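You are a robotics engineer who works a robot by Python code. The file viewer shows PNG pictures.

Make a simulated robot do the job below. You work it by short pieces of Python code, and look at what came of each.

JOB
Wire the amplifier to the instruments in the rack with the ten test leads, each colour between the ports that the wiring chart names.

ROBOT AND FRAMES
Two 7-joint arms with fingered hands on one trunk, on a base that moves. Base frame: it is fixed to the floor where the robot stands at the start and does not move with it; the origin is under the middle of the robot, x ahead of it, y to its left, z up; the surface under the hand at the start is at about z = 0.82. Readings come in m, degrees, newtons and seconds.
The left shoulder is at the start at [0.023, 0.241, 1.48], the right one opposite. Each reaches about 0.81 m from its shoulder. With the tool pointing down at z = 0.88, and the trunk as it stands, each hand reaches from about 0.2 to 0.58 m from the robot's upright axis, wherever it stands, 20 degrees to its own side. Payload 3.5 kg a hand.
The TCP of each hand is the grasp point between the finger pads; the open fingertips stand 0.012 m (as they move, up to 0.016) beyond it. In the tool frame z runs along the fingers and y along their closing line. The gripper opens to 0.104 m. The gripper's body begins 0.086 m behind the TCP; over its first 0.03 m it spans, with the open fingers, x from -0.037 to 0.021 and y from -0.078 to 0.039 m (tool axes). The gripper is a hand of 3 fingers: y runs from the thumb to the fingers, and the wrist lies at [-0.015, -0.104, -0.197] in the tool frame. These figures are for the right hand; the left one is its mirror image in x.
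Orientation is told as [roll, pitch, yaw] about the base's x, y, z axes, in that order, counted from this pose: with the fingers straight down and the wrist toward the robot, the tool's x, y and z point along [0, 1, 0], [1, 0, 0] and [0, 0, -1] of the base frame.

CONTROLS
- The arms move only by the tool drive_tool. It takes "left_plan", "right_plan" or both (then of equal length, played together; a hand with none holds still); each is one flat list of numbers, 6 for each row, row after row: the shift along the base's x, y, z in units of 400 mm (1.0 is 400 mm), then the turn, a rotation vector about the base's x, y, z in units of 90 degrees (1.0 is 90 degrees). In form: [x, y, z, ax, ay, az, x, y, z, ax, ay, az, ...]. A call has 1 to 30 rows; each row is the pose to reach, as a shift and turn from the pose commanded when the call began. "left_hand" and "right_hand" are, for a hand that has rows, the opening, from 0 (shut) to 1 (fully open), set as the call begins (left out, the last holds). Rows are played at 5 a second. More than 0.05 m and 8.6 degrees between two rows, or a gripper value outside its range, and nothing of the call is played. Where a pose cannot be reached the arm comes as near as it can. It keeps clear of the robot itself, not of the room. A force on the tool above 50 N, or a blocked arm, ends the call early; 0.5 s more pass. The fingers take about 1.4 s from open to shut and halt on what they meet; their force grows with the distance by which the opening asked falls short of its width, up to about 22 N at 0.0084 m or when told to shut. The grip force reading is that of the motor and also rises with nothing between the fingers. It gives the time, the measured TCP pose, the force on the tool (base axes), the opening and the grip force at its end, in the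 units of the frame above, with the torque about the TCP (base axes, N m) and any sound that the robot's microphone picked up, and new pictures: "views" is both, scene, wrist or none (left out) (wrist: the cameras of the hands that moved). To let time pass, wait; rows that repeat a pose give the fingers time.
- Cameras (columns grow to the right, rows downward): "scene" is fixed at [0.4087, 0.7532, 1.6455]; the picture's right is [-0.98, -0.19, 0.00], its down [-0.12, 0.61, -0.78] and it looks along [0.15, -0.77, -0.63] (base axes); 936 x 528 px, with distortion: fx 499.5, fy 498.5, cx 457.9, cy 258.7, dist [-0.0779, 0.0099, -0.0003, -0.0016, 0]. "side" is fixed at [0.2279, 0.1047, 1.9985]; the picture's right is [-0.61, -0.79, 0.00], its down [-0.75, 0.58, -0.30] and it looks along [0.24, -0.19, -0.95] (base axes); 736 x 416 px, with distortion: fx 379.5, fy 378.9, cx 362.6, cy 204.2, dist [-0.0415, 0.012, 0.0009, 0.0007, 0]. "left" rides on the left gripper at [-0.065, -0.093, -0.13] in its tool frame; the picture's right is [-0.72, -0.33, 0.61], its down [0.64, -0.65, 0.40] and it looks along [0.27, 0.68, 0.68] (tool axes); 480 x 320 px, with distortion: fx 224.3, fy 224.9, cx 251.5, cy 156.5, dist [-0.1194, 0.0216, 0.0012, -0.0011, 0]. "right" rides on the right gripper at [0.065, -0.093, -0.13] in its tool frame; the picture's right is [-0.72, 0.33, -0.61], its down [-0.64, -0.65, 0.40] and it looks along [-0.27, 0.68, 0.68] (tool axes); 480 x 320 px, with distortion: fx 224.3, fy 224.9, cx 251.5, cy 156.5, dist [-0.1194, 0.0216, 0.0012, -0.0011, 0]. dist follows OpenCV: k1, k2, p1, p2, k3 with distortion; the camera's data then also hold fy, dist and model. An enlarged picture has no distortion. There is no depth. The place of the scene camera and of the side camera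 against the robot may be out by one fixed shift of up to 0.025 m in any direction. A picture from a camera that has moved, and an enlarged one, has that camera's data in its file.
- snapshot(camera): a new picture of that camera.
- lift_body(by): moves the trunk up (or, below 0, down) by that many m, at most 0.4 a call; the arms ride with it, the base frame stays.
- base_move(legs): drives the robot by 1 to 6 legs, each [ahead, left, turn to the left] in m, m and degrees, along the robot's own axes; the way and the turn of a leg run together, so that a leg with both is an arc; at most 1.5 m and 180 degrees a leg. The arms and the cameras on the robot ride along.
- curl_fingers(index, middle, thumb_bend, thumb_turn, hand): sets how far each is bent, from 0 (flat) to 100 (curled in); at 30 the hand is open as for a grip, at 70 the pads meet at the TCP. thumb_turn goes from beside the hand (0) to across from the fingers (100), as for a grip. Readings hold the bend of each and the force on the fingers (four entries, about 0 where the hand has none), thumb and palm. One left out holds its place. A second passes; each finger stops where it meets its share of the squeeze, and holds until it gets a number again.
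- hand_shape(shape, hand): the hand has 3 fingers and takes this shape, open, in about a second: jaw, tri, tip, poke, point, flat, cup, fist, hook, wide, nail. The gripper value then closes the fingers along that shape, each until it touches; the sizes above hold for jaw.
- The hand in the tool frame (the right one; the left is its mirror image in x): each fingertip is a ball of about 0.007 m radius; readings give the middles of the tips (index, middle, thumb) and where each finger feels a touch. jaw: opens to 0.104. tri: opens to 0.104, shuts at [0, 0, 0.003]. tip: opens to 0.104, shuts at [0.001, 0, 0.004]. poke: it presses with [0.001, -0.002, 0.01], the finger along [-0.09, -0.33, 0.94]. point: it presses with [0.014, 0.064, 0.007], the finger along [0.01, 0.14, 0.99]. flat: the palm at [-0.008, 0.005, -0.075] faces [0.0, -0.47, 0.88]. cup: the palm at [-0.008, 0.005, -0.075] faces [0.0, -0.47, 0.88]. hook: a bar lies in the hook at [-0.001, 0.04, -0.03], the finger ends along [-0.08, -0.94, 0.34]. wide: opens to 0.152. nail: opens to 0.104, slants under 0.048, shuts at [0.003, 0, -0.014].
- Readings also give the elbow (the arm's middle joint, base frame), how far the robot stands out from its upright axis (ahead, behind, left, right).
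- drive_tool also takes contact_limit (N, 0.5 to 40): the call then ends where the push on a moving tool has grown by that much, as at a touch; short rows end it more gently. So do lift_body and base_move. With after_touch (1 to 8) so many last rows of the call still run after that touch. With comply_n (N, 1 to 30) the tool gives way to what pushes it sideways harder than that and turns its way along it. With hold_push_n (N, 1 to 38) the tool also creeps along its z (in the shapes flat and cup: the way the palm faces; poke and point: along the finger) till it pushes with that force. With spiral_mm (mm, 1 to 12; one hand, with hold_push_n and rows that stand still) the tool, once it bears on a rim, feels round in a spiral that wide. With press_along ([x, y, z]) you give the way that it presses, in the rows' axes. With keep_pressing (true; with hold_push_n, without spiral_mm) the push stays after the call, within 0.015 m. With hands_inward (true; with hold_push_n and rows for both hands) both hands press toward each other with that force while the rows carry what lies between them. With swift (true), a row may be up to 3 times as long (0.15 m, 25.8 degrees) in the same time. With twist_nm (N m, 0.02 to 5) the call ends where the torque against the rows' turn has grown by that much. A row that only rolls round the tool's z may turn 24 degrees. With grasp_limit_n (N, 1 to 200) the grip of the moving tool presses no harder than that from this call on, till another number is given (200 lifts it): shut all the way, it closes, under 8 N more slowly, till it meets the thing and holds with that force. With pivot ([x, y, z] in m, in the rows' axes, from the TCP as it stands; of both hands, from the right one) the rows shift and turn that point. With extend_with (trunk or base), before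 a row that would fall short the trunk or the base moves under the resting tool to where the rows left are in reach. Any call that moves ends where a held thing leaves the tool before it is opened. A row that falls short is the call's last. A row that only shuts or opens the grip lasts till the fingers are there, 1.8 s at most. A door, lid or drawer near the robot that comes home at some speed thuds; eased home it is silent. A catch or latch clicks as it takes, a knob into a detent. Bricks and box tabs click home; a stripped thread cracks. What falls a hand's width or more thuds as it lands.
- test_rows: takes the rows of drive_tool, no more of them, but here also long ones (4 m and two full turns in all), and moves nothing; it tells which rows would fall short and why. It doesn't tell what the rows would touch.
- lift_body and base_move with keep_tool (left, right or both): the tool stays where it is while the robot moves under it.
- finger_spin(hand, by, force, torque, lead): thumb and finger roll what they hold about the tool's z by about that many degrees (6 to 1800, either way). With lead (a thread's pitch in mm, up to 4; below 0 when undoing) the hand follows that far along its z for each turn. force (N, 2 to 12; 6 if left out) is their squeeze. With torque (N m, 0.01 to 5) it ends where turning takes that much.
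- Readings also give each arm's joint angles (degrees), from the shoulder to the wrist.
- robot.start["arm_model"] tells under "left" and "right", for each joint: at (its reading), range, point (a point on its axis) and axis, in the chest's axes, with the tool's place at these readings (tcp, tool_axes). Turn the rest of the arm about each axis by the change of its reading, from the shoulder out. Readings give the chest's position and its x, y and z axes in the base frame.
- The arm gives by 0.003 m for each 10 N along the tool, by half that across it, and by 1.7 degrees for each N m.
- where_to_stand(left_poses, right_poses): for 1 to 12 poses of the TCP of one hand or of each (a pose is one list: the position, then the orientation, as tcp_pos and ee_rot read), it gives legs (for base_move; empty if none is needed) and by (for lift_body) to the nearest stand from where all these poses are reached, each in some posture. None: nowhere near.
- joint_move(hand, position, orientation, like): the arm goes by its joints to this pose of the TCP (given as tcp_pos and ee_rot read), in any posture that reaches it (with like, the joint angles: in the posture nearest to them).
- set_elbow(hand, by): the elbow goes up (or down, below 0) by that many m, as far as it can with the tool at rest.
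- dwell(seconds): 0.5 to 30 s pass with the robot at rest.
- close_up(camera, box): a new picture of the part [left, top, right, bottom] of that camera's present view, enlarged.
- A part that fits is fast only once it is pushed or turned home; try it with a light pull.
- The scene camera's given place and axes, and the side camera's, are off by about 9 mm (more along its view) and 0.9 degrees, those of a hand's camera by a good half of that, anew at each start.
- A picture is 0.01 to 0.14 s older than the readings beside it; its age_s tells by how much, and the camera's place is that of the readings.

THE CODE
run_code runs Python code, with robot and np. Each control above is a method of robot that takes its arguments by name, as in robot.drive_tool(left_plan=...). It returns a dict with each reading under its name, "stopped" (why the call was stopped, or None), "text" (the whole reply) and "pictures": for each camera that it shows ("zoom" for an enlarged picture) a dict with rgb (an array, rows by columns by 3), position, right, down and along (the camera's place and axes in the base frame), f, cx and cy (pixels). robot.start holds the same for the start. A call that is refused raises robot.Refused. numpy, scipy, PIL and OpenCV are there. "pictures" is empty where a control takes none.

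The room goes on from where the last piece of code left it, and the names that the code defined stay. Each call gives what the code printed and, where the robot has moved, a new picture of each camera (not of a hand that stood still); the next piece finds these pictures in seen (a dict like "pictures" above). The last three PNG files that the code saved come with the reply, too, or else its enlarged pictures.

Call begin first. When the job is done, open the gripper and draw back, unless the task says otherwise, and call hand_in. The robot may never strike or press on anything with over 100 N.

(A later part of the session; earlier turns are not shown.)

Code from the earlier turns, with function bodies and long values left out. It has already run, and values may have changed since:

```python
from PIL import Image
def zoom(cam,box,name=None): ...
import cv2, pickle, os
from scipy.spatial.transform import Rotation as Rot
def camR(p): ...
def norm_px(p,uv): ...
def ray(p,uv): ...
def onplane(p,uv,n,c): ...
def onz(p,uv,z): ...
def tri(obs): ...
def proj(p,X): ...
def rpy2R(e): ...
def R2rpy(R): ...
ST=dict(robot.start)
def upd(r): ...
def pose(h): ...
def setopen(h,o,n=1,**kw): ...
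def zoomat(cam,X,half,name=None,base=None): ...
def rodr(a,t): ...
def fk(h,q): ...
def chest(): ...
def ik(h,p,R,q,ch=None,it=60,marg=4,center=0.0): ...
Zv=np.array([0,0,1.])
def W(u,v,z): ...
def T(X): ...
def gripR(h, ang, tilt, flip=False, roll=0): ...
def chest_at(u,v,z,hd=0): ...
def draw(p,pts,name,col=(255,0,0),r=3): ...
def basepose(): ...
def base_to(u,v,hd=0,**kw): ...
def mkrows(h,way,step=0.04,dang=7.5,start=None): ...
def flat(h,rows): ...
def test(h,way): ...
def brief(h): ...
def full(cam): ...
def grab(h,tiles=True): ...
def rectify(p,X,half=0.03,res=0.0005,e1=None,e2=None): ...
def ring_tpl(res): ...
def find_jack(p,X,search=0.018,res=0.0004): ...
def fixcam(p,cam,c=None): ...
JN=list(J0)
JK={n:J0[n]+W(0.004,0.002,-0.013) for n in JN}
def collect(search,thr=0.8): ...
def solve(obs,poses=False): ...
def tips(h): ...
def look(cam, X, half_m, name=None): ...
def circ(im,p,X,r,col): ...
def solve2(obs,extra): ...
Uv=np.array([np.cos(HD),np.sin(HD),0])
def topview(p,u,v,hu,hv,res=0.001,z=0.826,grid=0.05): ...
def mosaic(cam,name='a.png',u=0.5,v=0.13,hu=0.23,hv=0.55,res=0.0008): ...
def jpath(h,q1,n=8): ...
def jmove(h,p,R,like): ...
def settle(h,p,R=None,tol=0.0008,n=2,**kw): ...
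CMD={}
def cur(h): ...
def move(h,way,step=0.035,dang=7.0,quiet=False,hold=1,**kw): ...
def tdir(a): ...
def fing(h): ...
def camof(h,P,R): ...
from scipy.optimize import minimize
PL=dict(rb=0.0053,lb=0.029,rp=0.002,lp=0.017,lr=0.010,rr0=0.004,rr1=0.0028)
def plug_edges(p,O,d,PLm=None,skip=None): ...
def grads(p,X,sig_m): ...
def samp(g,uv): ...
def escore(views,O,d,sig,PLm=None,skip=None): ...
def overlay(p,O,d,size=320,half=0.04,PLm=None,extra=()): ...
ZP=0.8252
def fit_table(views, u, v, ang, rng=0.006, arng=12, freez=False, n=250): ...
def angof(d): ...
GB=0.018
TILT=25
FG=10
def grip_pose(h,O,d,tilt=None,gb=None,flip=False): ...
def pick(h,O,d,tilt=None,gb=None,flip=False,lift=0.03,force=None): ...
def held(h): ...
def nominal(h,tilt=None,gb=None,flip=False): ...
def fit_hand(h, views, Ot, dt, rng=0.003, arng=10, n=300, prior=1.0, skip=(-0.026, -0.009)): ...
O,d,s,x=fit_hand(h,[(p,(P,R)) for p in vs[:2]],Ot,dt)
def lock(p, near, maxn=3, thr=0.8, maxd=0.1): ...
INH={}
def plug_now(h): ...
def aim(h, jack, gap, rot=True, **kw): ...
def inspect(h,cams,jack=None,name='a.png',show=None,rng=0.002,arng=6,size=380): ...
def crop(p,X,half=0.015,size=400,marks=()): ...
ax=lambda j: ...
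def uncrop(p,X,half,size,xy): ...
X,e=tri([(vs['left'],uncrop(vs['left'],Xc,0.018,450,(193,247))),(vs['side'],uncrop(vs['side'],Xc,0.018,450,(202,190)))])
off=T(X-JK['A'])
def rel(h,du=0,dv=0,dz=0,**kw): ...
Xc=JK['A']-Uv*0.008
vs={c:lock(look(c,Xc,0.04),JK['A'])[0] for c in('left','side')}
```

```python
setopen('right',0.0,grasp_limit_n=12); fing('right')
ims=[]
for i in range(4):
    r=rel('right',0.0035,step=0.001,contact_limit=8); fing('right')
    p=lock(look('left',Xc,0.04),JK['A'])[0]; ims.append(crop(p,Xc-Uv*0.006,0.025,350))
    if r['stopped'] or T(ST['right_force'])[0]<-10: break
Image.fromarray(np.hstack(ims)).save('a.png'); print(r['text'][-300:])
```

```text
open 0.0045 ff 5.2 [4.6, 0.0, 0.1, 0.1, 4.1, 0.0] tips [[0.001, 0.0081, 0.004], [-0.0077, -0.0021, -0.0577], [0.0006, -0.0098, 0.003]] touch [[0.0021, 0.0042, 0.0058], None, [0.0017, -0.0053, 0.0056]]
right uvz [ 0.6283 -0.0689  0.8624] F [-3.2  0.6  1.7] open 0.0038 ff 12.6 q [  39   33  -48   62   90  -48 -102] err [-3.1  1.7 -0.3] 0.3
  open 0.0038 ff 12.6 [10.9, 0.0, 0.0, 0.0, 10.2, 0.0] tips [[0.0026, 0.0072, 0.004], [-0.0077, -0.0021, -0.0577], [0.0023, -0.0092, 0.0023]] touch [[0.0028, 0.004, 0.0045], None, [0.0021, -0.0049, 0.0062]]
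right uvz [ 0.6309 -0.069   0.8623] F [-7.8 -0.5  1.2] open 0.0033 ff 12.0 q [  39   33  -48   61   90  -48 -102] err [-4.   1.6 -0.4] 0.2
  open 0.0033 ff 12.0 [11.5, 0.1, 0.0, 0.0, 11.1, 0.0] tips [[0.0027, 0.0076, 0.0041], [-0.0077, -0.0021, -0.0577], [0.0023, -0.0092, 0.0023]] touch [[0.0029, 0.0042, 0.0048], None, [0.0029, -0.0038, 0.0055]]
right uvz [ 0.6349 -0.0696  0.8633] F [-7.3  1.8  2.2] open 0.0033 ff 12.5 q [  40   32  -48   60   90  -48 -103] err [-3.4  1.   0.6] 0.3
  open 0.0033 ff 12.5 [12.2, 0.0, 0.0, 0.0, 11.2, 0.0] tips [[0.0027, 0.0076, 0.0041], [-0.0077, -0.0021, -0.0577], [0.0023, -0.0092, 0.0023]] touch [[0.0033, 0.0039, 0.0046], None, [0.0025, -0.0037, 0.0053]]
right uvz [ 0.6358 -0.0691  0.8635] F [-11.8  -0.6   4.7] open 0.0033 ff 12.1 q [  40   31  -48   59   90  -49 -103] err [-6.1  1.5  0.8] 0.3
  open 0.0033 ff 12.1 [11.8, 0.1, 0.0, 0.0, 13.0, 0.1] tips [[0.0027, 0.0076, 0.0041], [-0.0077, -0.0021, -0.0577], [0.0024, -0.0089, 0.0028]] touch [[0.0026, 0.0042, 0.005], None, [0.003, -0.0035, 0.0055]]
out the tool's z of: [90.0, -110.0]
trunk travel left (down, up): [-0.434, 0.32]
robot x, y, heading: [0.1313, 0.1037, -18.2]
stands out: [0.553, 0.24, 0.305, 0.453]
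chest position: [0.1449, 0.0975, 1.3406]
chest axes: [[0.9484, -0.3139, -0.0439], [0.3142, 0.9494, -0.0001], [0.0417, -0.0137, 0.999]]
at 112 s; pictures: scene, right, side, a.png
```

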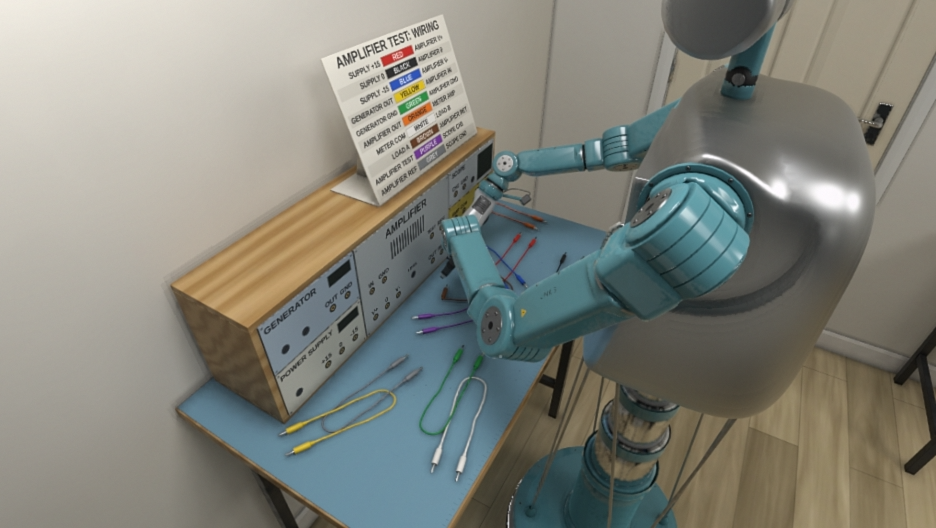

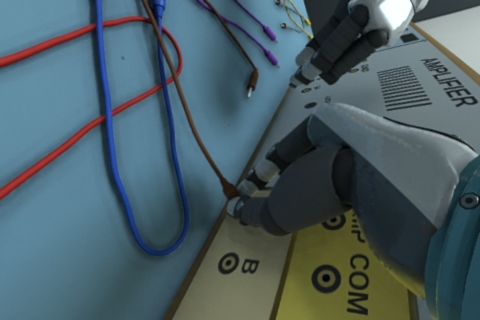

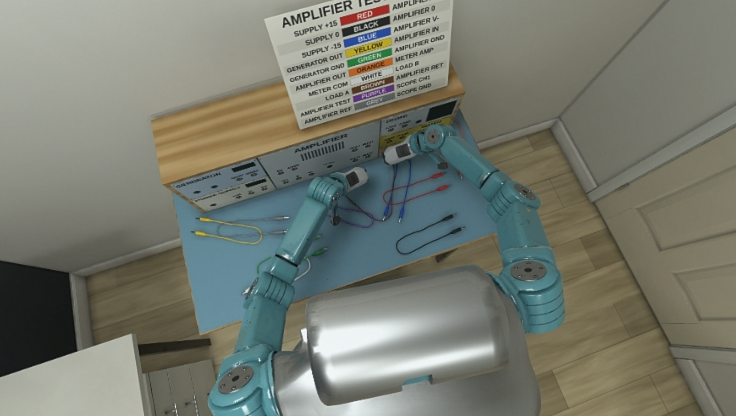

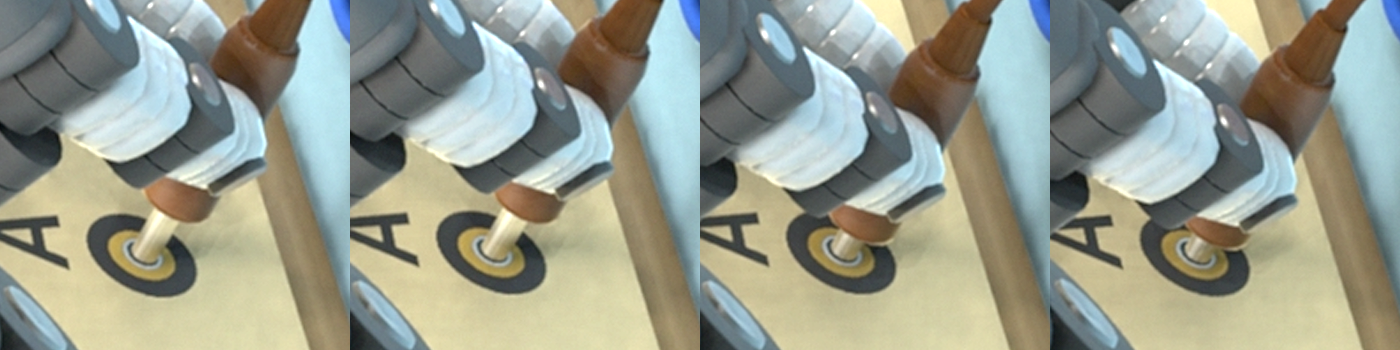

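```python
ims=[]
rel('right',0,0,0.001); 
for i in range(3):
    r=rel('right',0.0025,step=0.001,contact_limit=8); fing('right')
    p=lock(look('left',Xc,0.04),JK['A'])[0]; ims.append(crop(p,Xc-Uv*0.006,0.025,350))
    if r['stopped'] or T(ST['right_force'])[0]<-15: break
Image.fromarray(np.hstack(ims)).save('a.png'); print([k for k in r.keys() if not k.startswith(('left','right'))])
```

```text
right uvz [ 0.6359 -0.069   0.8636] F [-12.5  -0.5   3.9] open 0.0033 ff 11.8 q [  40   32  -48   59   90  -49 -103] err [-6.   1.5 -0.1] 0.3
right uvz [ 0.637  -0.0691  0.8648] F [-13.5   0.    5. ] open 0.0033 ff 11.8 q [  41   31  -48   58   90  -49 -104] err [-7.4  1.5  1.1] 0.4
  open 0.0033 ff 11.8 [12.1, 0.1, 0.0, 0.0, 12.0, 0.0] tips [[0.0027, 0.0076, 0.0041], [-0.0077, -0.0021, -0.0577], [0.0024, -0.0089, 0.0028]] touch [[0.0029, 0.0042, 0.0052], None, [0.003, -0.004, 0.005]]
right uvz [ 0.6474 -0.0695  0.8685] F [-2.2  1.4  6.4] open 0.0 ff 7.0 q [  42   30  -48   56   91  -49 -105] err [0.6 1.  4.8] 0.7
  open 0.0 ff 7.0 [6.8, 0.1, 0.0, 0.0, 0.0, 0.0] tips [[0.0013, 0.0046, 0.004], [-0.0093, -0.004, -0.0482], [0.0, -0.0066, 0.0024]] touch [[0.0035, 0.0025, 0.0066], None, None]
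right uvz [ 0.6477 -0.0683  0.8675] F [-6.8  0.9  8.1] open 0.0 ff 11.8 q [  42   30  -48   56   91  -50 -105] err [-1.7  2.3  3.8] 0.7
  open 0.0 ff 11.8 [0.1, 0.0, 0.0, 0.0, 0.0, 0.0] tips [[0.0021, 0.0036, 0.0044], [-0.0085, -0.0029, -0.0577], [-0.0004, -0.0065, 0.0029]] touch [[0.0035, 0.0025, 0.0066], None, None]
['stopped', 'text', 't', 'trunk travel left (down, up)', 'robot x, y, heading', 'stands out', 'chest position', 'chest axes', 'pictures', 'err']
at 116 s; pictures: scene, right, side, a.png
```

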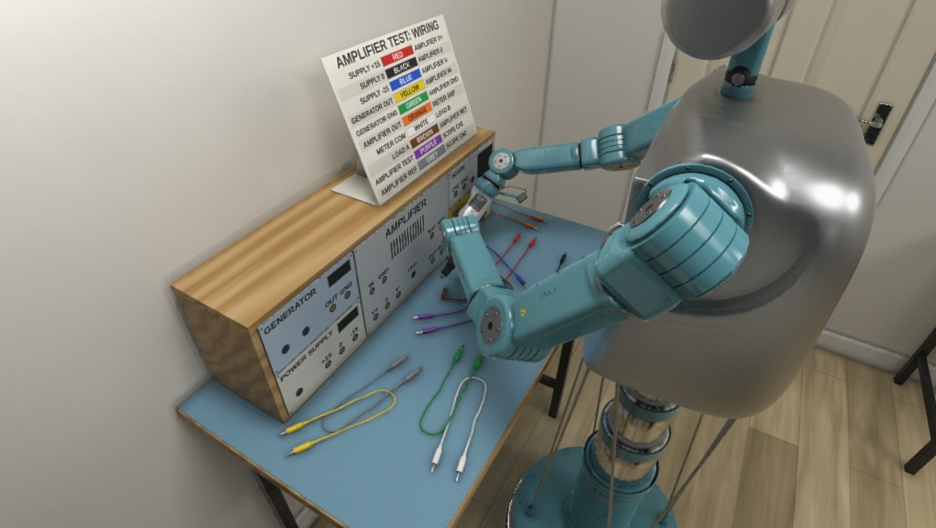

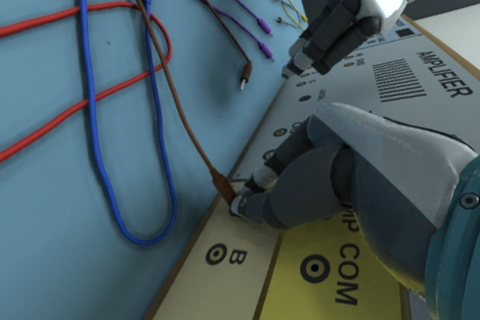

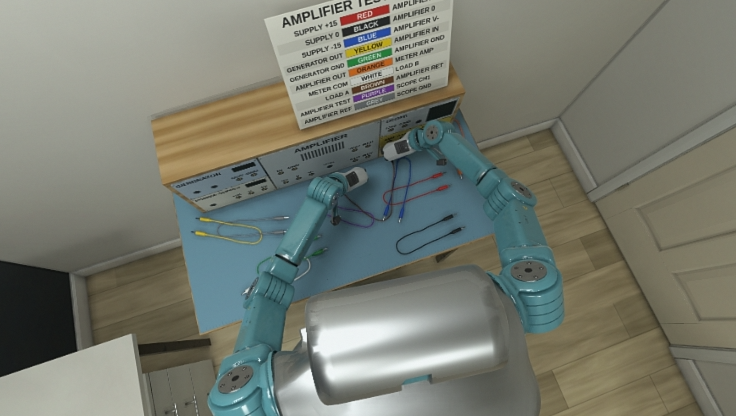

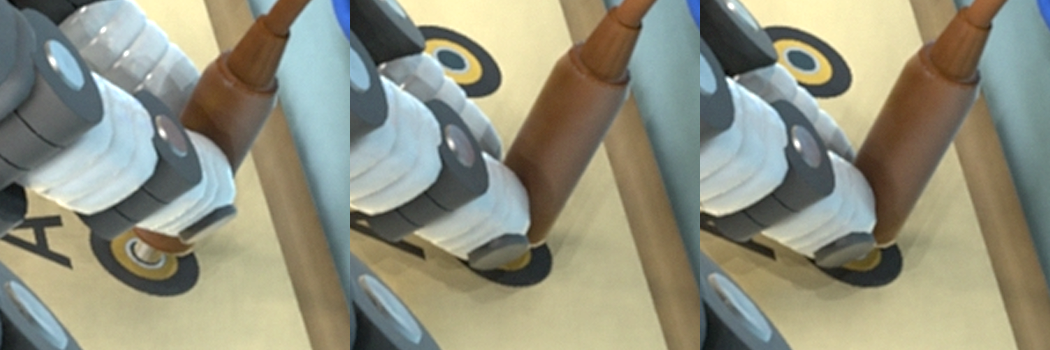

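```python
h='right'
rel(h,-0.006,0,0.003,step=0.003); setopen(h,0.2); fing(h)
move(h,[(W(0.632,-0.0698,0.872),gripR(h,0,25)),(W(0.632,-0.0698,0.8590),None)],step=0.004,hold=2,contact_limit=4)
def shot(h,j,cams=None,half=0.025,size=350,back=0.016):
    o='left' if h=='right' else 'right'; X=JK[j]-Uv*back; out=[]
    for c in cams or (o,h):
        p=look(c,X,0.04); 
        im=crop(p,X,half,size,marks=list(tips(h)[[0,2]])); out.append(im)
    return out
ims=shot(h,'A')
setopen(h,0.0,n=3,grasp_limit_n=12); fing(h); print(brief(h))
ims+=shot(h,'A')
Image.fromarray(np.hstack(ims)).save('a.png')
```

```text
right uvz [ 0.6446 -0.0685  0.8699] F [1.1 0.8 2.6] open 0.0 ff 11.3 q [  41   31  -48   58   90  -49 -104] err [1.3 2.  3.2] 0.8
  open 0.021 ff 0.1 [0.0, 0.0, 0.1, 0.0, 0.0, 0.0] tips [[-0.0005, 0.017, 0.0043], [-0.0081, -0.0031, -0.0476], [0.0002, -0.0177, 0.0022]] touch [[0.0035, 0.0025, 0.0066], None, None]
right uvz [ 0.632  -0.0689  0.8605] F [0.2 1.  0.8] open 0.021 ff 0.0 q [  38   32  -48   62   88  -46 -100] err [0.  0.9 1.5] 0.6
  open 0.0052 ff 9.8 [6.8, 0.0, 0.0, 0.0, 5.3, 0.1] tips [[0.0013, 0.0091, 0.0042], [-0.0083, -0.0036, -0.0561], [0.0001, -0.0126, 0.003]] touch [[0.0, 0.0039, 0.0047], None, [0.0007, -0.0068, 0.0048]]
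right uvz [ 0.6321 -0.0675  0.8591] F [-0.4  1.5  1.6] open 0.0052 ff 9.8 q [  38   32  -48   62   88  -46 -100]
at 122 s; pictures: scene, right, side, a.png
```

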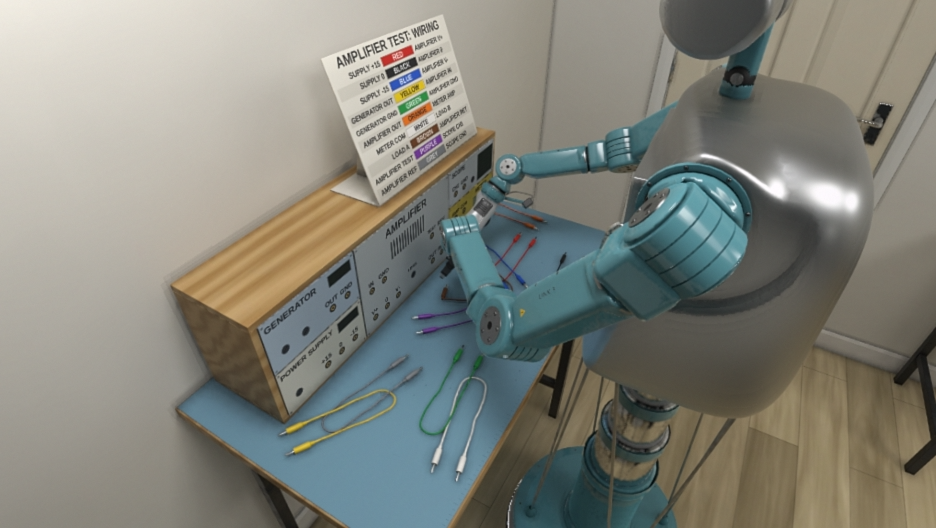

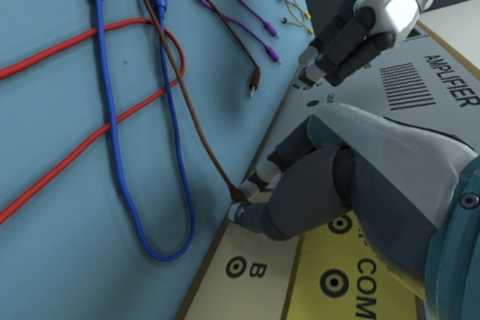

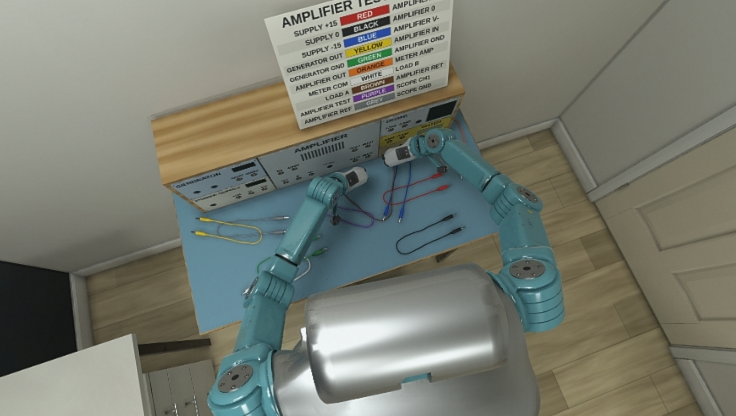

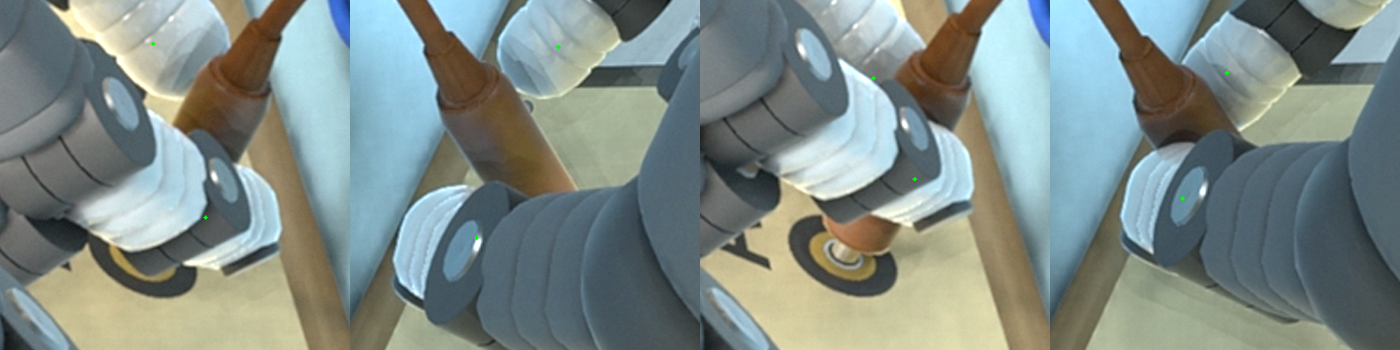

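```python
setopen(h,0.14); rel(h,0,-0.0005,-0.0018,hold=2)
setopen(h,0.0,n=5,grasp_limit_n=18); fing(h); print(brief(h))
ims=[]
for i in range(4):
    r=rel(h,0.0035,step=0.001,contact_limit=10); fing(h)
    ims+=shot(h,'A',['left'])
    if r['stopped'] or T(ST['right_force'])[0]<-17 or not held(h): break
Image.fromarray(np.hstack(ims)).save('a.png')
```

```text
right uvz [ 0.6333 -0.0671  0.8577] F [-0.4  0.1  0.6] open 0.0148 ff 0.1 q [  38   32  -48   61   88  -46 -101] err [1.3 3.2 0.5] 0.6
  open 0.0067 ff 17.5 [13.2, 0.1, 0.0, 0.0, 14.3, 0.0] tips [[0.0025, 0.0078, 0.0035], [-0.0084, -0.0037, -0.0584], [0.0008, -0.0102, 0.0022]] touch [[0.0021, 0.0046, 0.0019], None, [-0.0004, -0.0046, 0.0012]]
right uvz [ 0.6335 -0.0699  0.857 ] F [ 3.2 -1.   0.7] open 0.0067 ff 17.5 q [  38   32  -48   61   88  -46 -101]
right uvz [ 0.6338 -0.0688  0.8574] F [-3.2 -0.4  0.1] open 0.0067 ff 18.0 q [  39   32  -48   60   89  -47 -101] err [-1.7  1.5  0.2] 0.3
  open 0.0067 ff 18.0 [14.8, 0.0, 0.0, 0.0, 14.2, 0.0] tips [[0.0025, 0.0078, 0.0035], [-0.0095, -0.002, -0.059], [0.0006, -0.0099, 0.002]] touch [[0.0021, 0.0048, 0.0018], None, [-0.0001, -0.0048, 0.0013]]
right uvz [ 0.6346 -0.0691  0.8563] F [-7.1 -0.4  0.1] open 0.0072 ff 18.3 q [  39   31  -48   59   89  -47 -102] err [-4.4  1.2 -0.9] 0.4
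  open 0.0072 ff 18.3 [15.0, 0.1, 0.1, 0.0, 14.4, 0.0] tips [[0.0025, 0.0078, 0.0035], [-0.0095, -0.002, -0.059], [0.0019, -0.0098, 0.0021]] touch [[0.0021, 0.005, 0.0019], None, [0.0011, -0.0053, 0.0014]]
right uvz [ 0.637  -0.0695  0.8568] F [-9.6 -0.4 -0.6] open 0.0072 ff 17.9 q [  40   31  -48   58   89  -47 -103] err [-5.5  0.8 -0.4] 0.5
  open 0.0072 ff 17.9 [15.7, 0.0, 0.0, 0.0, 14.1, 0.0] tips [[0.0025, 0.0078, 0.0035], [-0.0095, -0.002, -0.059], [0.0033, -0.0092, 0.0024]] touch [[0.002, 0.0053, 0.0014], None, [0.0023, -0.0042, 0.0002]]
heard snap
right uvz [ 0.6415 -0.0693  0.8552] F [-9.1 -0.7  0. ] open 0.0073 ff 18.2 q [  40   30  -47   56   89  -48 -104] err [-4.5  1.  -2. ] 0.3
  open 0.0073 ff 18.2 [15.3, 0.0, 0.1, 0.0, 15.2, 0.1] tips [[0.0025, 0.0078, 0.0035], [-0.0095, -0.002, -0.059], [0.0033, -0.0092, 0.0024]] touch [[0.0023, 0.0049, 0.0011], None, [0.0023, -0.0044, 0.0012]]
at 132 s; pictures: scene, right, side, a.png
```

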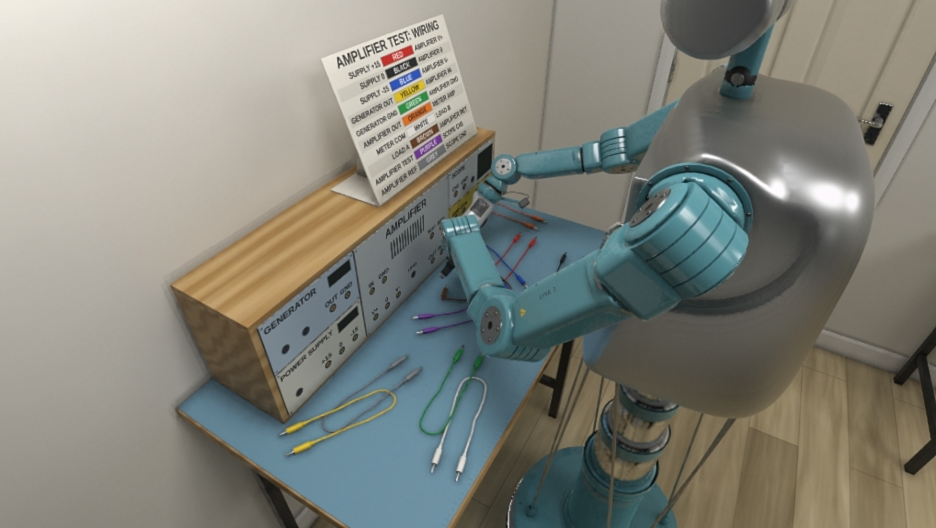

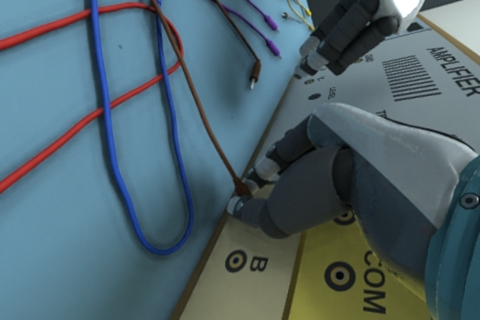

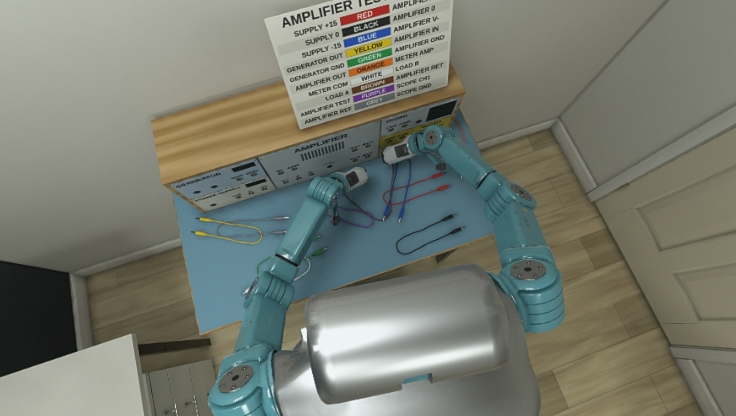

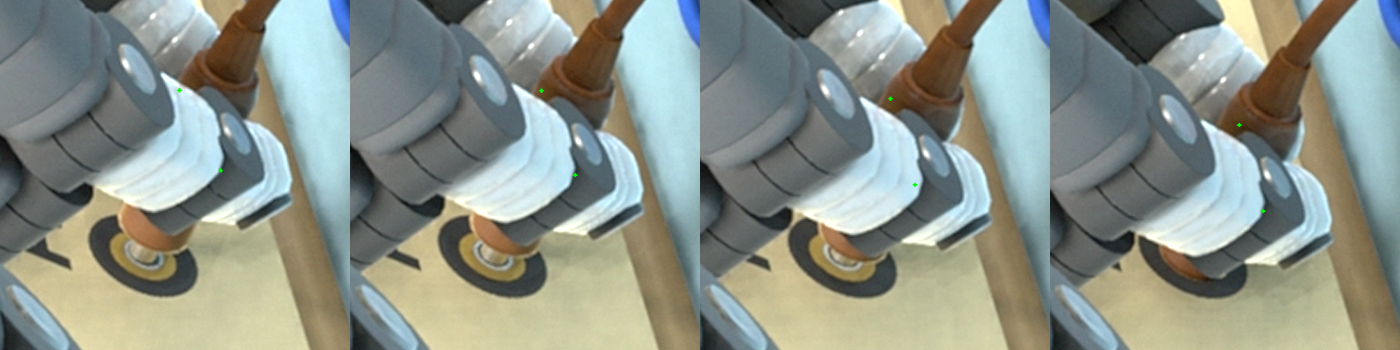

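```python
def release(h):
    f=T(ST[h+'_force'])[0]
    if f<-2: rel(h,max(-0.008,f*0.0005),quiet=True,step=0.002)
    setopen(h,0.2,grasp_limit_n=10)
    rel(h,-0.008,0,0.018,quiet=True,step=0.008,hold=0); rel(h,-0.05,0,0.04,quiet=True)
def seat(cam,j,size=350):
    p=lock(look(cam,JK[j]-Uv*0.015,0.04),JK[j],maxn=2,maxd=0.09)[0]
    gs=np.arange(-0.002,0.016,0.00025); sc=[escore([p],JK[j]-Uv*g,Uv,0.0004) for g in gs]; g=gs[int(np.argmax(sc))]
    print('gap',j,round(g*1000,1),'mm score %.2f'%max(sc)); return overlay(p,JK[j],Uv,size,0.03)
release('right')
Image.fromarray(seat('left','A')).save('b.png')
move('left',[(W(0.55,0.25,0.98),gripR('left',20,20))]); move('right',[(W(0.55,-0.2,0.98),gripR('right',-20,20))])
mosaic('side');
```

```text
gap A 0.3 mm score 0.30
left uvz [0.5518 0.2502 0.9818] F [-0.5  0.6 -0.8] open 0.0286 ff 0.0 q [ 28  26 -38 108  40 -69 -33] err [1.8 0.2 1.8] 0.4
right uvz [ 0.5489 -0.196   0.9811] F [0.8 0.2 1.3] open 0.0232 ff 0.2 q [ 26  69 -40 102  87 -41 -61] err [-1.1  4.   1.1] 0.5
at 139 s; pictures: scene, right, left, side, b.png, a.png
```

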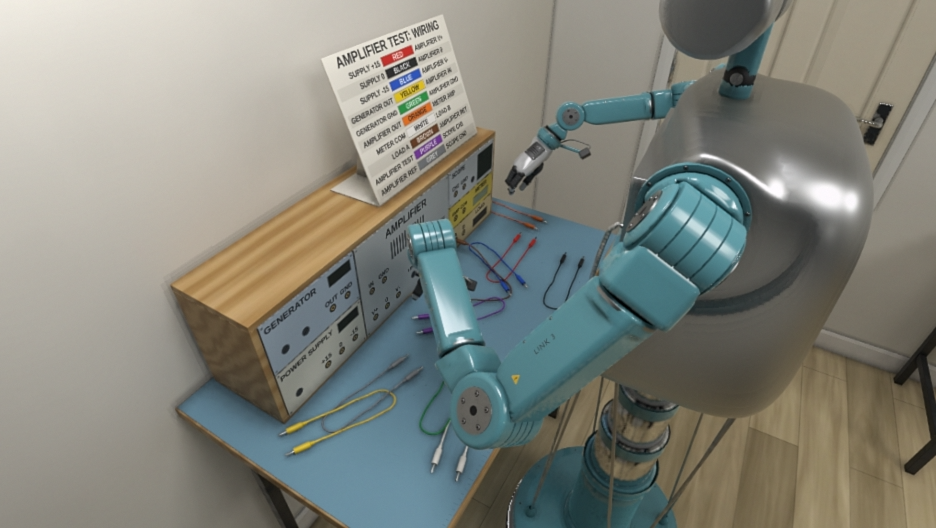

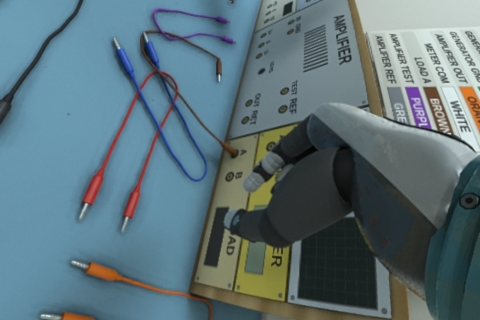

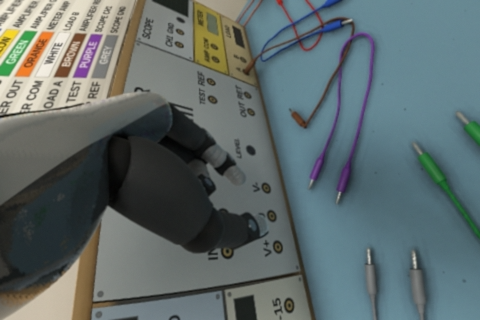

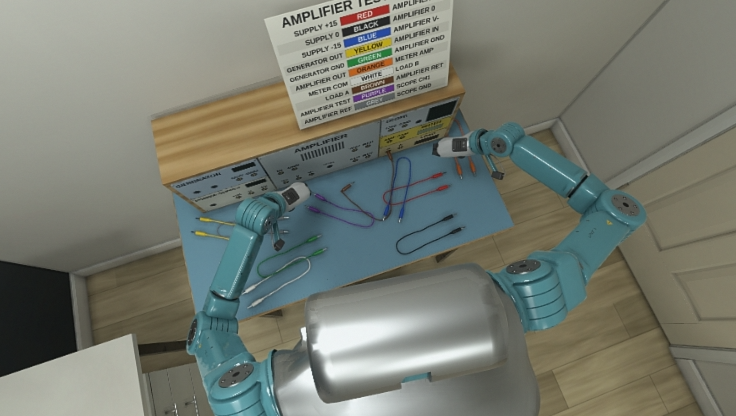

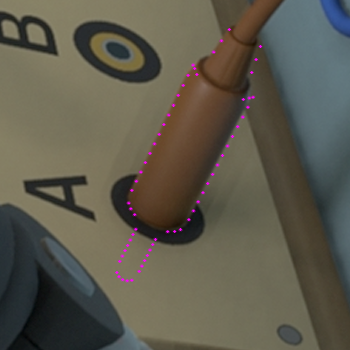

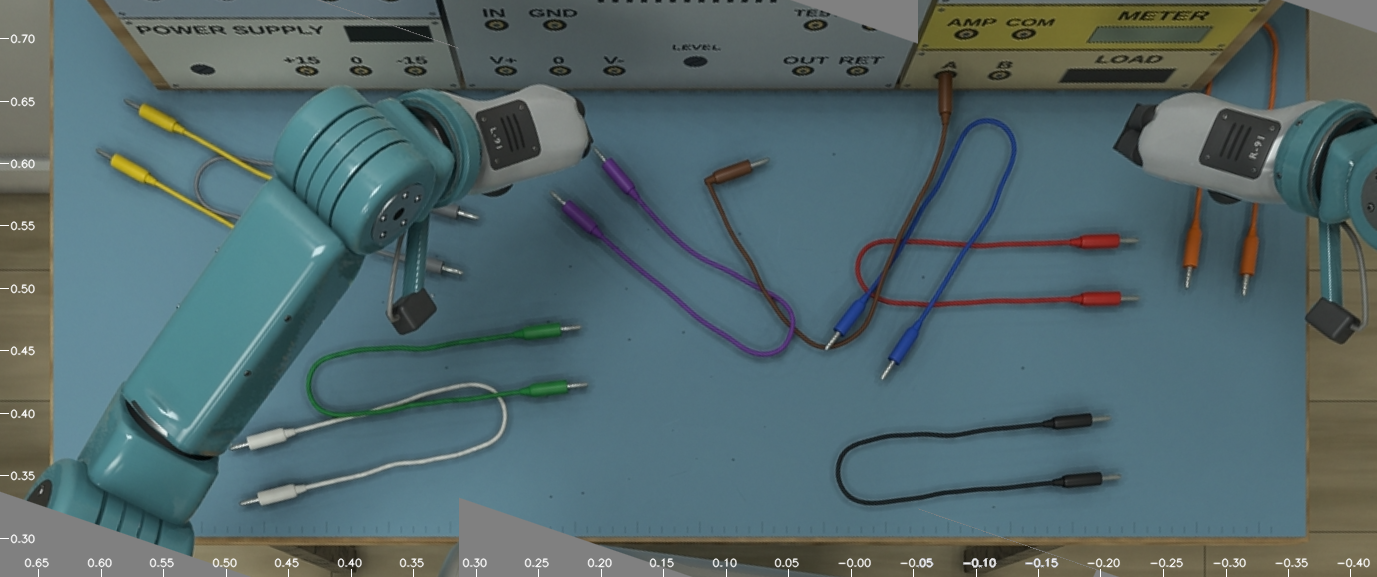

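```python
OTHER={'left':'right','right':'left'}; SG={'left':1,'right':-1}
def up(h,z):
    p,R=cur(h)
    if p[2]<z: move(h,[(np.r_[p[:2],z],None)],quiet=True,hold=0)
def turnway(h,p1,a1,tilt=None,flip=False,a0=None):
    # way to a pose, turning about the vertical through the given angles (no short cut round the back)
    tilt=TILT if tilt is None else tilt; p0,Rr=cur(h)
    if a0 is None: return [(p1,gripR(h,a1,tilt,flip))]
    n=max(1,int(np.ceil(abs(a1-a0)/45)))
    return [(p0+(p1-p0)*i/n,gripR(h,a0+(a1-a0)*i/n,tilt,flip)) for i in range(1,n+1)]
FOUND={}
def hover(h,u,v,ang,z=0.875,tilt=None,cams=('side',),rng=0.006,arng=12,a0=None,flip=False,via=0.93,name='a.png'):
    P=W(u,v,z); up(h,via)
    way=turnway(h,np.r_[P[:2],max(z,via)],ang,tilt,flip,a0)+[(P,None)]
    t=test(h,way)
    if not t.startswith('every row'): print(t); return
    move(h,way); return refit(h,u,v,ang,cams,rng,arng,name)
def refit(h,u,v,ang,cams=('side',),rng=0.006,arng=12,name='a.png'):
    p=look(h,W(u,v,ZP),0.04); O,d,s=fit_table([p],u,v,ang,rng,arng); FOUND[h]=(O,d)
    print('plug front',T(O).round(4),'ang %.1f score %.2f'%(angof(d)[0],s))
    ims=[overlay(p,O,d,320,0.04)]+[overlay(look(c,O,0.045),O,d,320,0.04) for c in cams]
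    Image.fromarray(np.hstack(ims)).save(name); return s
ZP=0.824
def pick(h,O=None,d=None,tilt=None,gb=None,flip=False,lift=0.03,force=None):
    if O is None: O,d=FOUND[h]
    P,R=grip_pose(h,O,d,tilt,gb,flip)
    move(h,[(P+Zv*0.025,R),(P+Zv*0.006,None)],quiet=True,hold=2,step=0.02)
    e=P+Zv*0.006-pose(h)[0]; e[2]=0
    move(h,[(P+e*0.7+Zv*0.004,None),(P+e*0.7-Zv*0.003,None)],step=0.002,contact_limit=2.0,quiet=True)
    print('down at',(T(pose(h)[0]-P)*1000).round(1),ST[h+'_finger forces'])
    setopen(h,0.0,n=3,grasp_limit_n=force or FG)
    if lift: move(h,[(cur(h)[0]+Zv*lift,None)],step=0.008,quiet=True)
    fing(h); INH[h]=nominal(h,tilt,gb,flip); INH[h]=(INH[h][0]+R.T@(-Zv*0.003),INH[h][1]); return held(h)
hover('right',0.594,0.094,-70)
```

```text
Traceback (most recent call last):
  File "code35", line 35, in <module>
    hover('right',0.594,0.094,-70)
    ~~~~~^^^^^^^^^^^^^^^^^^^^^^^^^
  File "code35", line 16, in hover
    t=test(h,way)
  File "code9", line 21, in test
    return robot.test_rows(**{h+'_plan':flat(h,[(np.array(p),R) for p,R in way])})['text']
                                        ~~~~^^^^^^^^^^^^^^^^^^^^^^^^^^^^^^^^^^^^
  File "code9", line 19, in flat
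    return [float(x) for p,R in rows for x in np.r_[(p-p0)/0.4,Rot.from_matrix(R@Rr.T).as_rotvec()/(np.pi/2)]]
                                                                               ~^~~~~
ValueError: matmul: Input operand 0 does not have enough dimensions (has 0, gufunc core with signature (n?,k),(k,m?)->(n?,m?) requires 1)
at 139 s; pictures: none, as the robot has not moved
```

```python
def test(h,way):
    rows=[];Rl=cur(h)[1]
    for p,R in way:
        Rl=Rl if R is None else R; rows.append((np.array(p),Rl))
    return robot.test_rows(**{h+'_plan':flat(h,rows)})['text']
move('left',[(W(0.54,0.33,0.98),None)],quiet=True)
hover('right',0.594,0.094,-70)
```

```text
right uvz [0.5923 0.0949 0.8748] F [-0.3 -0.1 -0.1] open 0.0232 ff 0.0 q [ 31   2 -54  76 -16 -71  30] err [-1.7  0.9 -0.2] 0.6
plug front [0.5977 0.0794 0.824 ] ang -70.3 score 0.42
at 144 s; pictures: scene, right, left, side, a.png
```

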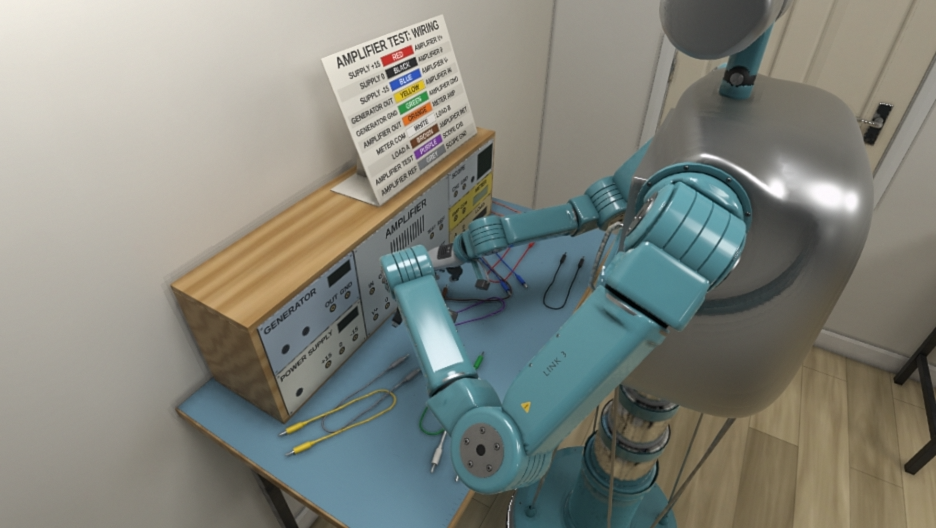

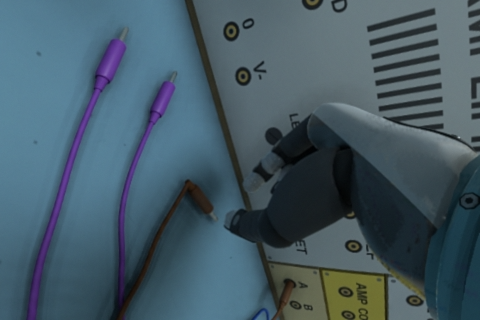

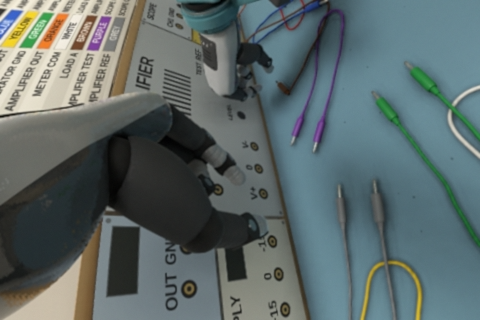

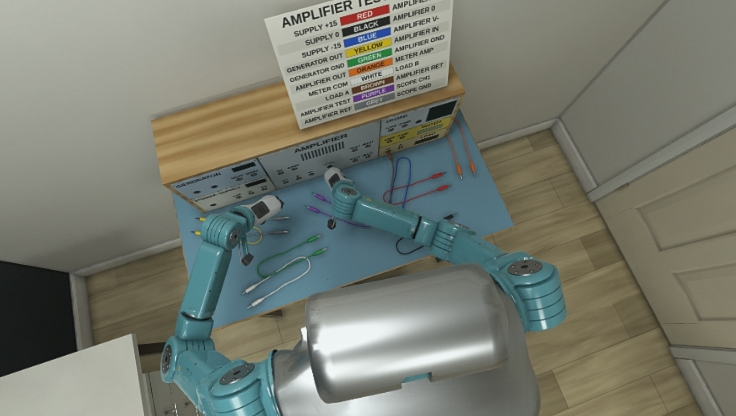

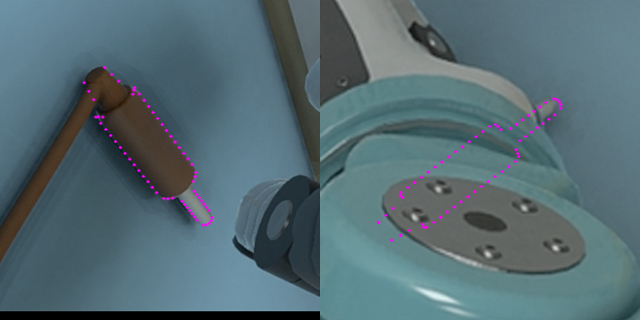

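```python
def fit_hand(h,views,Ot,dt,rng=0.003,arng=10,n=200,skip=(-0.026,-0.009)):
    # views: list of (camera, (P,R) of the holding hand, weight); the hand's own view may slide along the plug
    e1=np.array([0,1.,0]);e1-=dt*(e1@dt);e1/=np.linalg.norm(e1);e2=np.cross(dt,e1); c0=Ot-dt*GB
    def od(x):
        d=dt+e1*np.radians(x[3]*2)+e2*np.radians(x[4]*2); d/=np.linalg.norm(d)
        return c0+(e1*x[1]+e2*x[2])*1e-3+d*(GB+x[0]*1e-3),d
    def cost(x,sig):
        O,d=od(x); s=0
        for p,(P,R),w in views: s+=w*escore([p],P+R@(O+(d*x[5]*1e-3 if p['cam']==h else 0)),R@d,sig,skip=skip)
        return -s/2+1e-3*(x[1]**2*2+0.1*x[2]**2+0.15*x[3]**2+x[5]**2)
    rs=np.random.RandomState(0); c=[np.zeros(6)]+list(rs.uniform(-1,1,(n,6))*[rng*1e3,rng*4e2,rng*1e3,arng/4,arng/2,0])
    c=sorted(c,key=lambda x:cost(x,0.001))[:3]+[np.zeros(6)]; best=None
    for x in c:
        for sig in(0.001,0.0004):
            s=minimize(cost,x,args=(sig,),method='Nelder-Mead',options=dict(initial_simplex=np.vstack([x,x+np.eye(6)*sig*1e3]),xatol=0.03,fatol=5e-4,maxfev=260)); x=s.x
        if best is None or s.fun<best.fun: best=s
    O,d=od(best.x); return O,d,-best.fun,best.x
def inspect(h,jack,cams=None,name='a.png',show=(),rng=0.003,arng=10,size=380):
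    P,R=pose(h); Ow,dw=plug_now(h); vs={}; cams=cams or [OTHER[h],h,'side']
    for c in list(cams)+list(show):
        p=look(c,Ow+dw*(0.012 if c!=h else 0),0.045)
        if jack:
            p,info=lock(p,JK[jack],thr=0.85); print(' lock',c,info,end=';')
        vs[c]=p
    O,d,s,x=fit_hand(h,[(vs[c],(P,R),0.6 if c==h else 1.) for c in cams],*INH[h],rng=rng,arng=arng); INH[h]=(O,d); Ow,dw=plug_now(h)
    msg='\nscore %.2f dx %s yaw/pitch %s'%(s,x.round(1),np.round(angof(dw),1))
    if jack: msg+=' tip-port uvz mm %s'%(T(Ow+dw*PL['lp']-JK[jack])*1000).round(1)
    print(msg)
    Image.fromarray(np.hstack([overlay(p,Ow,dw,size,0.035,extra=[JK[jack]] if jack else []) for p in vs.values()])).save(name)
    return vs
def observer(h,j,dv=0.16,dz=0.045,u=0.585,a=10):
    o=OTHER[h]; J=T(JK[j]); P=W(u,J[1]+SG[o]*dv,J[2]+dz); R=gripR(o,SG[o]*a,25)
    p0=cur(o)[0]; zz=max(p0[2],P[2]+0.04,0.95)
    way=[(np.r_[p0[:2],zz],None),(np.r_[P[:2],zz]-Uv*0.02,R),(P,None)]
    t=test(o,way)
    if not t.startswith('every row'): print('observer:',t); return False
    move(o,way,quiet=True); return True
h='right'
if pick(h):
    move(h,[(W(0.575,0.06,0.89),gripR(h,-35,25)),(W(0.58,0.0,0.885),gripR(h,0,25))],step=0.02,dang=5); aim(h,'RET',0.025); fing(h)
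    observer(h,'RET'); vs=inspect(h,'RET')
```

```text
down at [-0.6  2.   0.6] [0.1, 0.1, 0.0, 0.0, 0.3, 0.0]
  open 0.0037 ff 4.3 [3.7, 0.0, 0.1, 0.0, 3.7, 0.0] tips [[0.0014, 0.0089, 0.0042], [-0.0079, -0.0026, -0.0573], [0.0001, -0.0088, 0.0028]] touch [[0.0016, 0.0038, 0.0059], None, [0.0009, -0.0034, 0.0051]]
STOPPED stopped in row 2 (right hand): the held thing left the tool; the commanded pose is now the measured one
right uvz [0.5895 0.0971 0.8627] F [-0.1  0.6 -0.5] open 0.0 ff 7.2 q [ 29   2 -54  75 -17 -68  29] err [  9.5  97.1 -22.3] 68.1
right uvz [0.5979 0.0085 0.872 ] F [0.8 0.6 0.2] open 0.0 ff 9.6 q [ 44  37 -72  85  49 -31 -32] err [-1.7 -0.9 -0.4] 2.6
  open 0.0 ff 9.6 [0.1, 0.1, 0.1, 0.0, 0.1, 0.0] tips [[0.0017, 0.0034, 0.004], [-0.0089, -0.0028, -0.0516], [-0.0014, -0.0058, 0.0038]] touch [[0.0016, 0.0038, 0.0059], None, [0.0009, -0.0034, 0.0051]]
 lock left [('RET', [0.2, -1.6])]; lock right []; lock side [('RET', [-0.1, -0.3]), ('OUT', [-0.0, -0.4]), ('REF', [-0.1, -0.2])];
score 0.15 dx [-3.  -1.4 -2.   3.6  0.5  1. ] yaw/pitch [-8.1  1. ] tip-port uvz mm [-27.4   2.   -1.3]
at 158 s; pictures: scene, right, left, side, a.png
```

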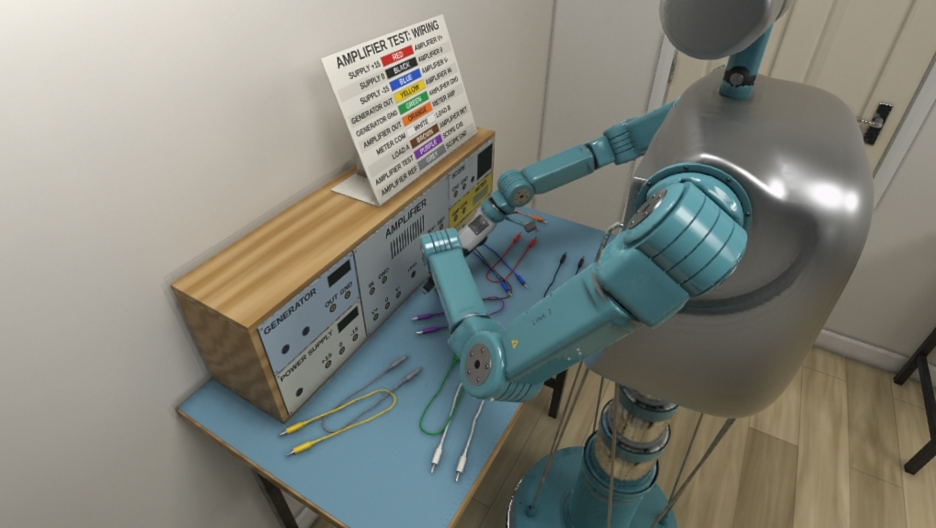

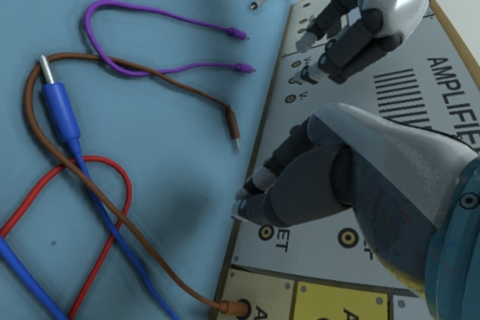

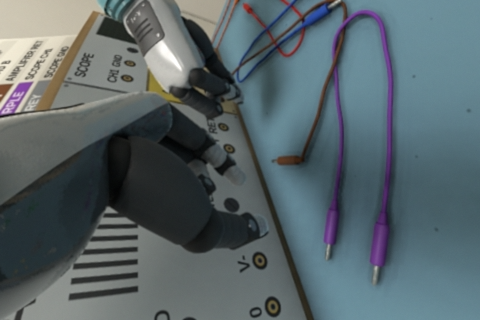

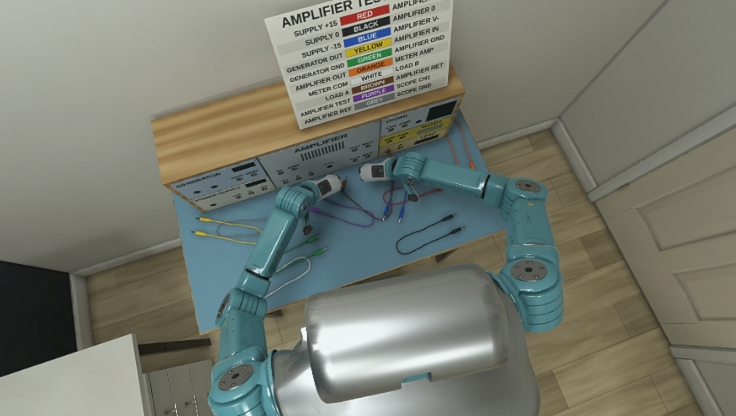

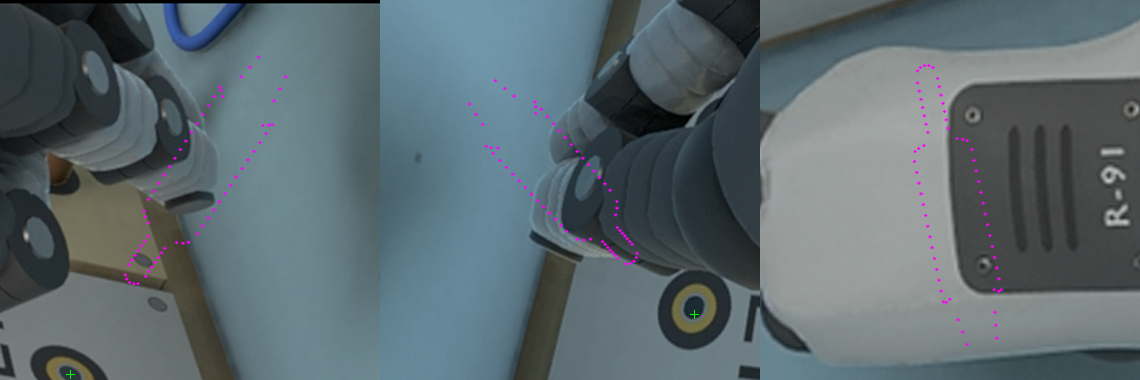

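```python
def depth(h):
    t=np.array(ST[h+'_fingertips']); f=(ST[h+'_finger forces'][0]+ST[h+'_finger forces'][4])/2; D=0.0127-f/3500; s=np.linalg.norm(t[0]-t[2])/2
    return round(1000*np.sqrt(max(D*D-s*s,0)),1)
h='right'
move('left',[(W(0.55,0.2,0.97),None),(W(0.54,0.33,0.98),None)],quiet=True)
rel(h,-0.03,0,0.03,quiet=True); setopen(h,0.21); CMD.pop(h,None)
X=onz(fixcam(seen['side'],'side'),(345,187),ZP); print(T(X))
p=look('side',W(0.6,0.09,ZP),0.06); Image.fromarray(topview(p,0.6,0.09,0.05,0.06,0.0003,grid=0.02)).save('b.png')
hover(h,0.597,0.092,-85,rng=0.012,arng=25)
```

```text
[0.5964 0.0989 0.824 ]
right uvz [0.5958 0.0908 0.8752] F [ 0.7  0.  -0.3] open 0.0221 ff 0.0 q [ 36  -2 -57  66 -17 -80  44] err [-1.2 -1.2  0.2] 0.2
plug front [0.6152 0.0915 0.824 ] ang -36.8 score 0.47
at 168 s; pictures: scene, right, left, side, b.png, a.png
```

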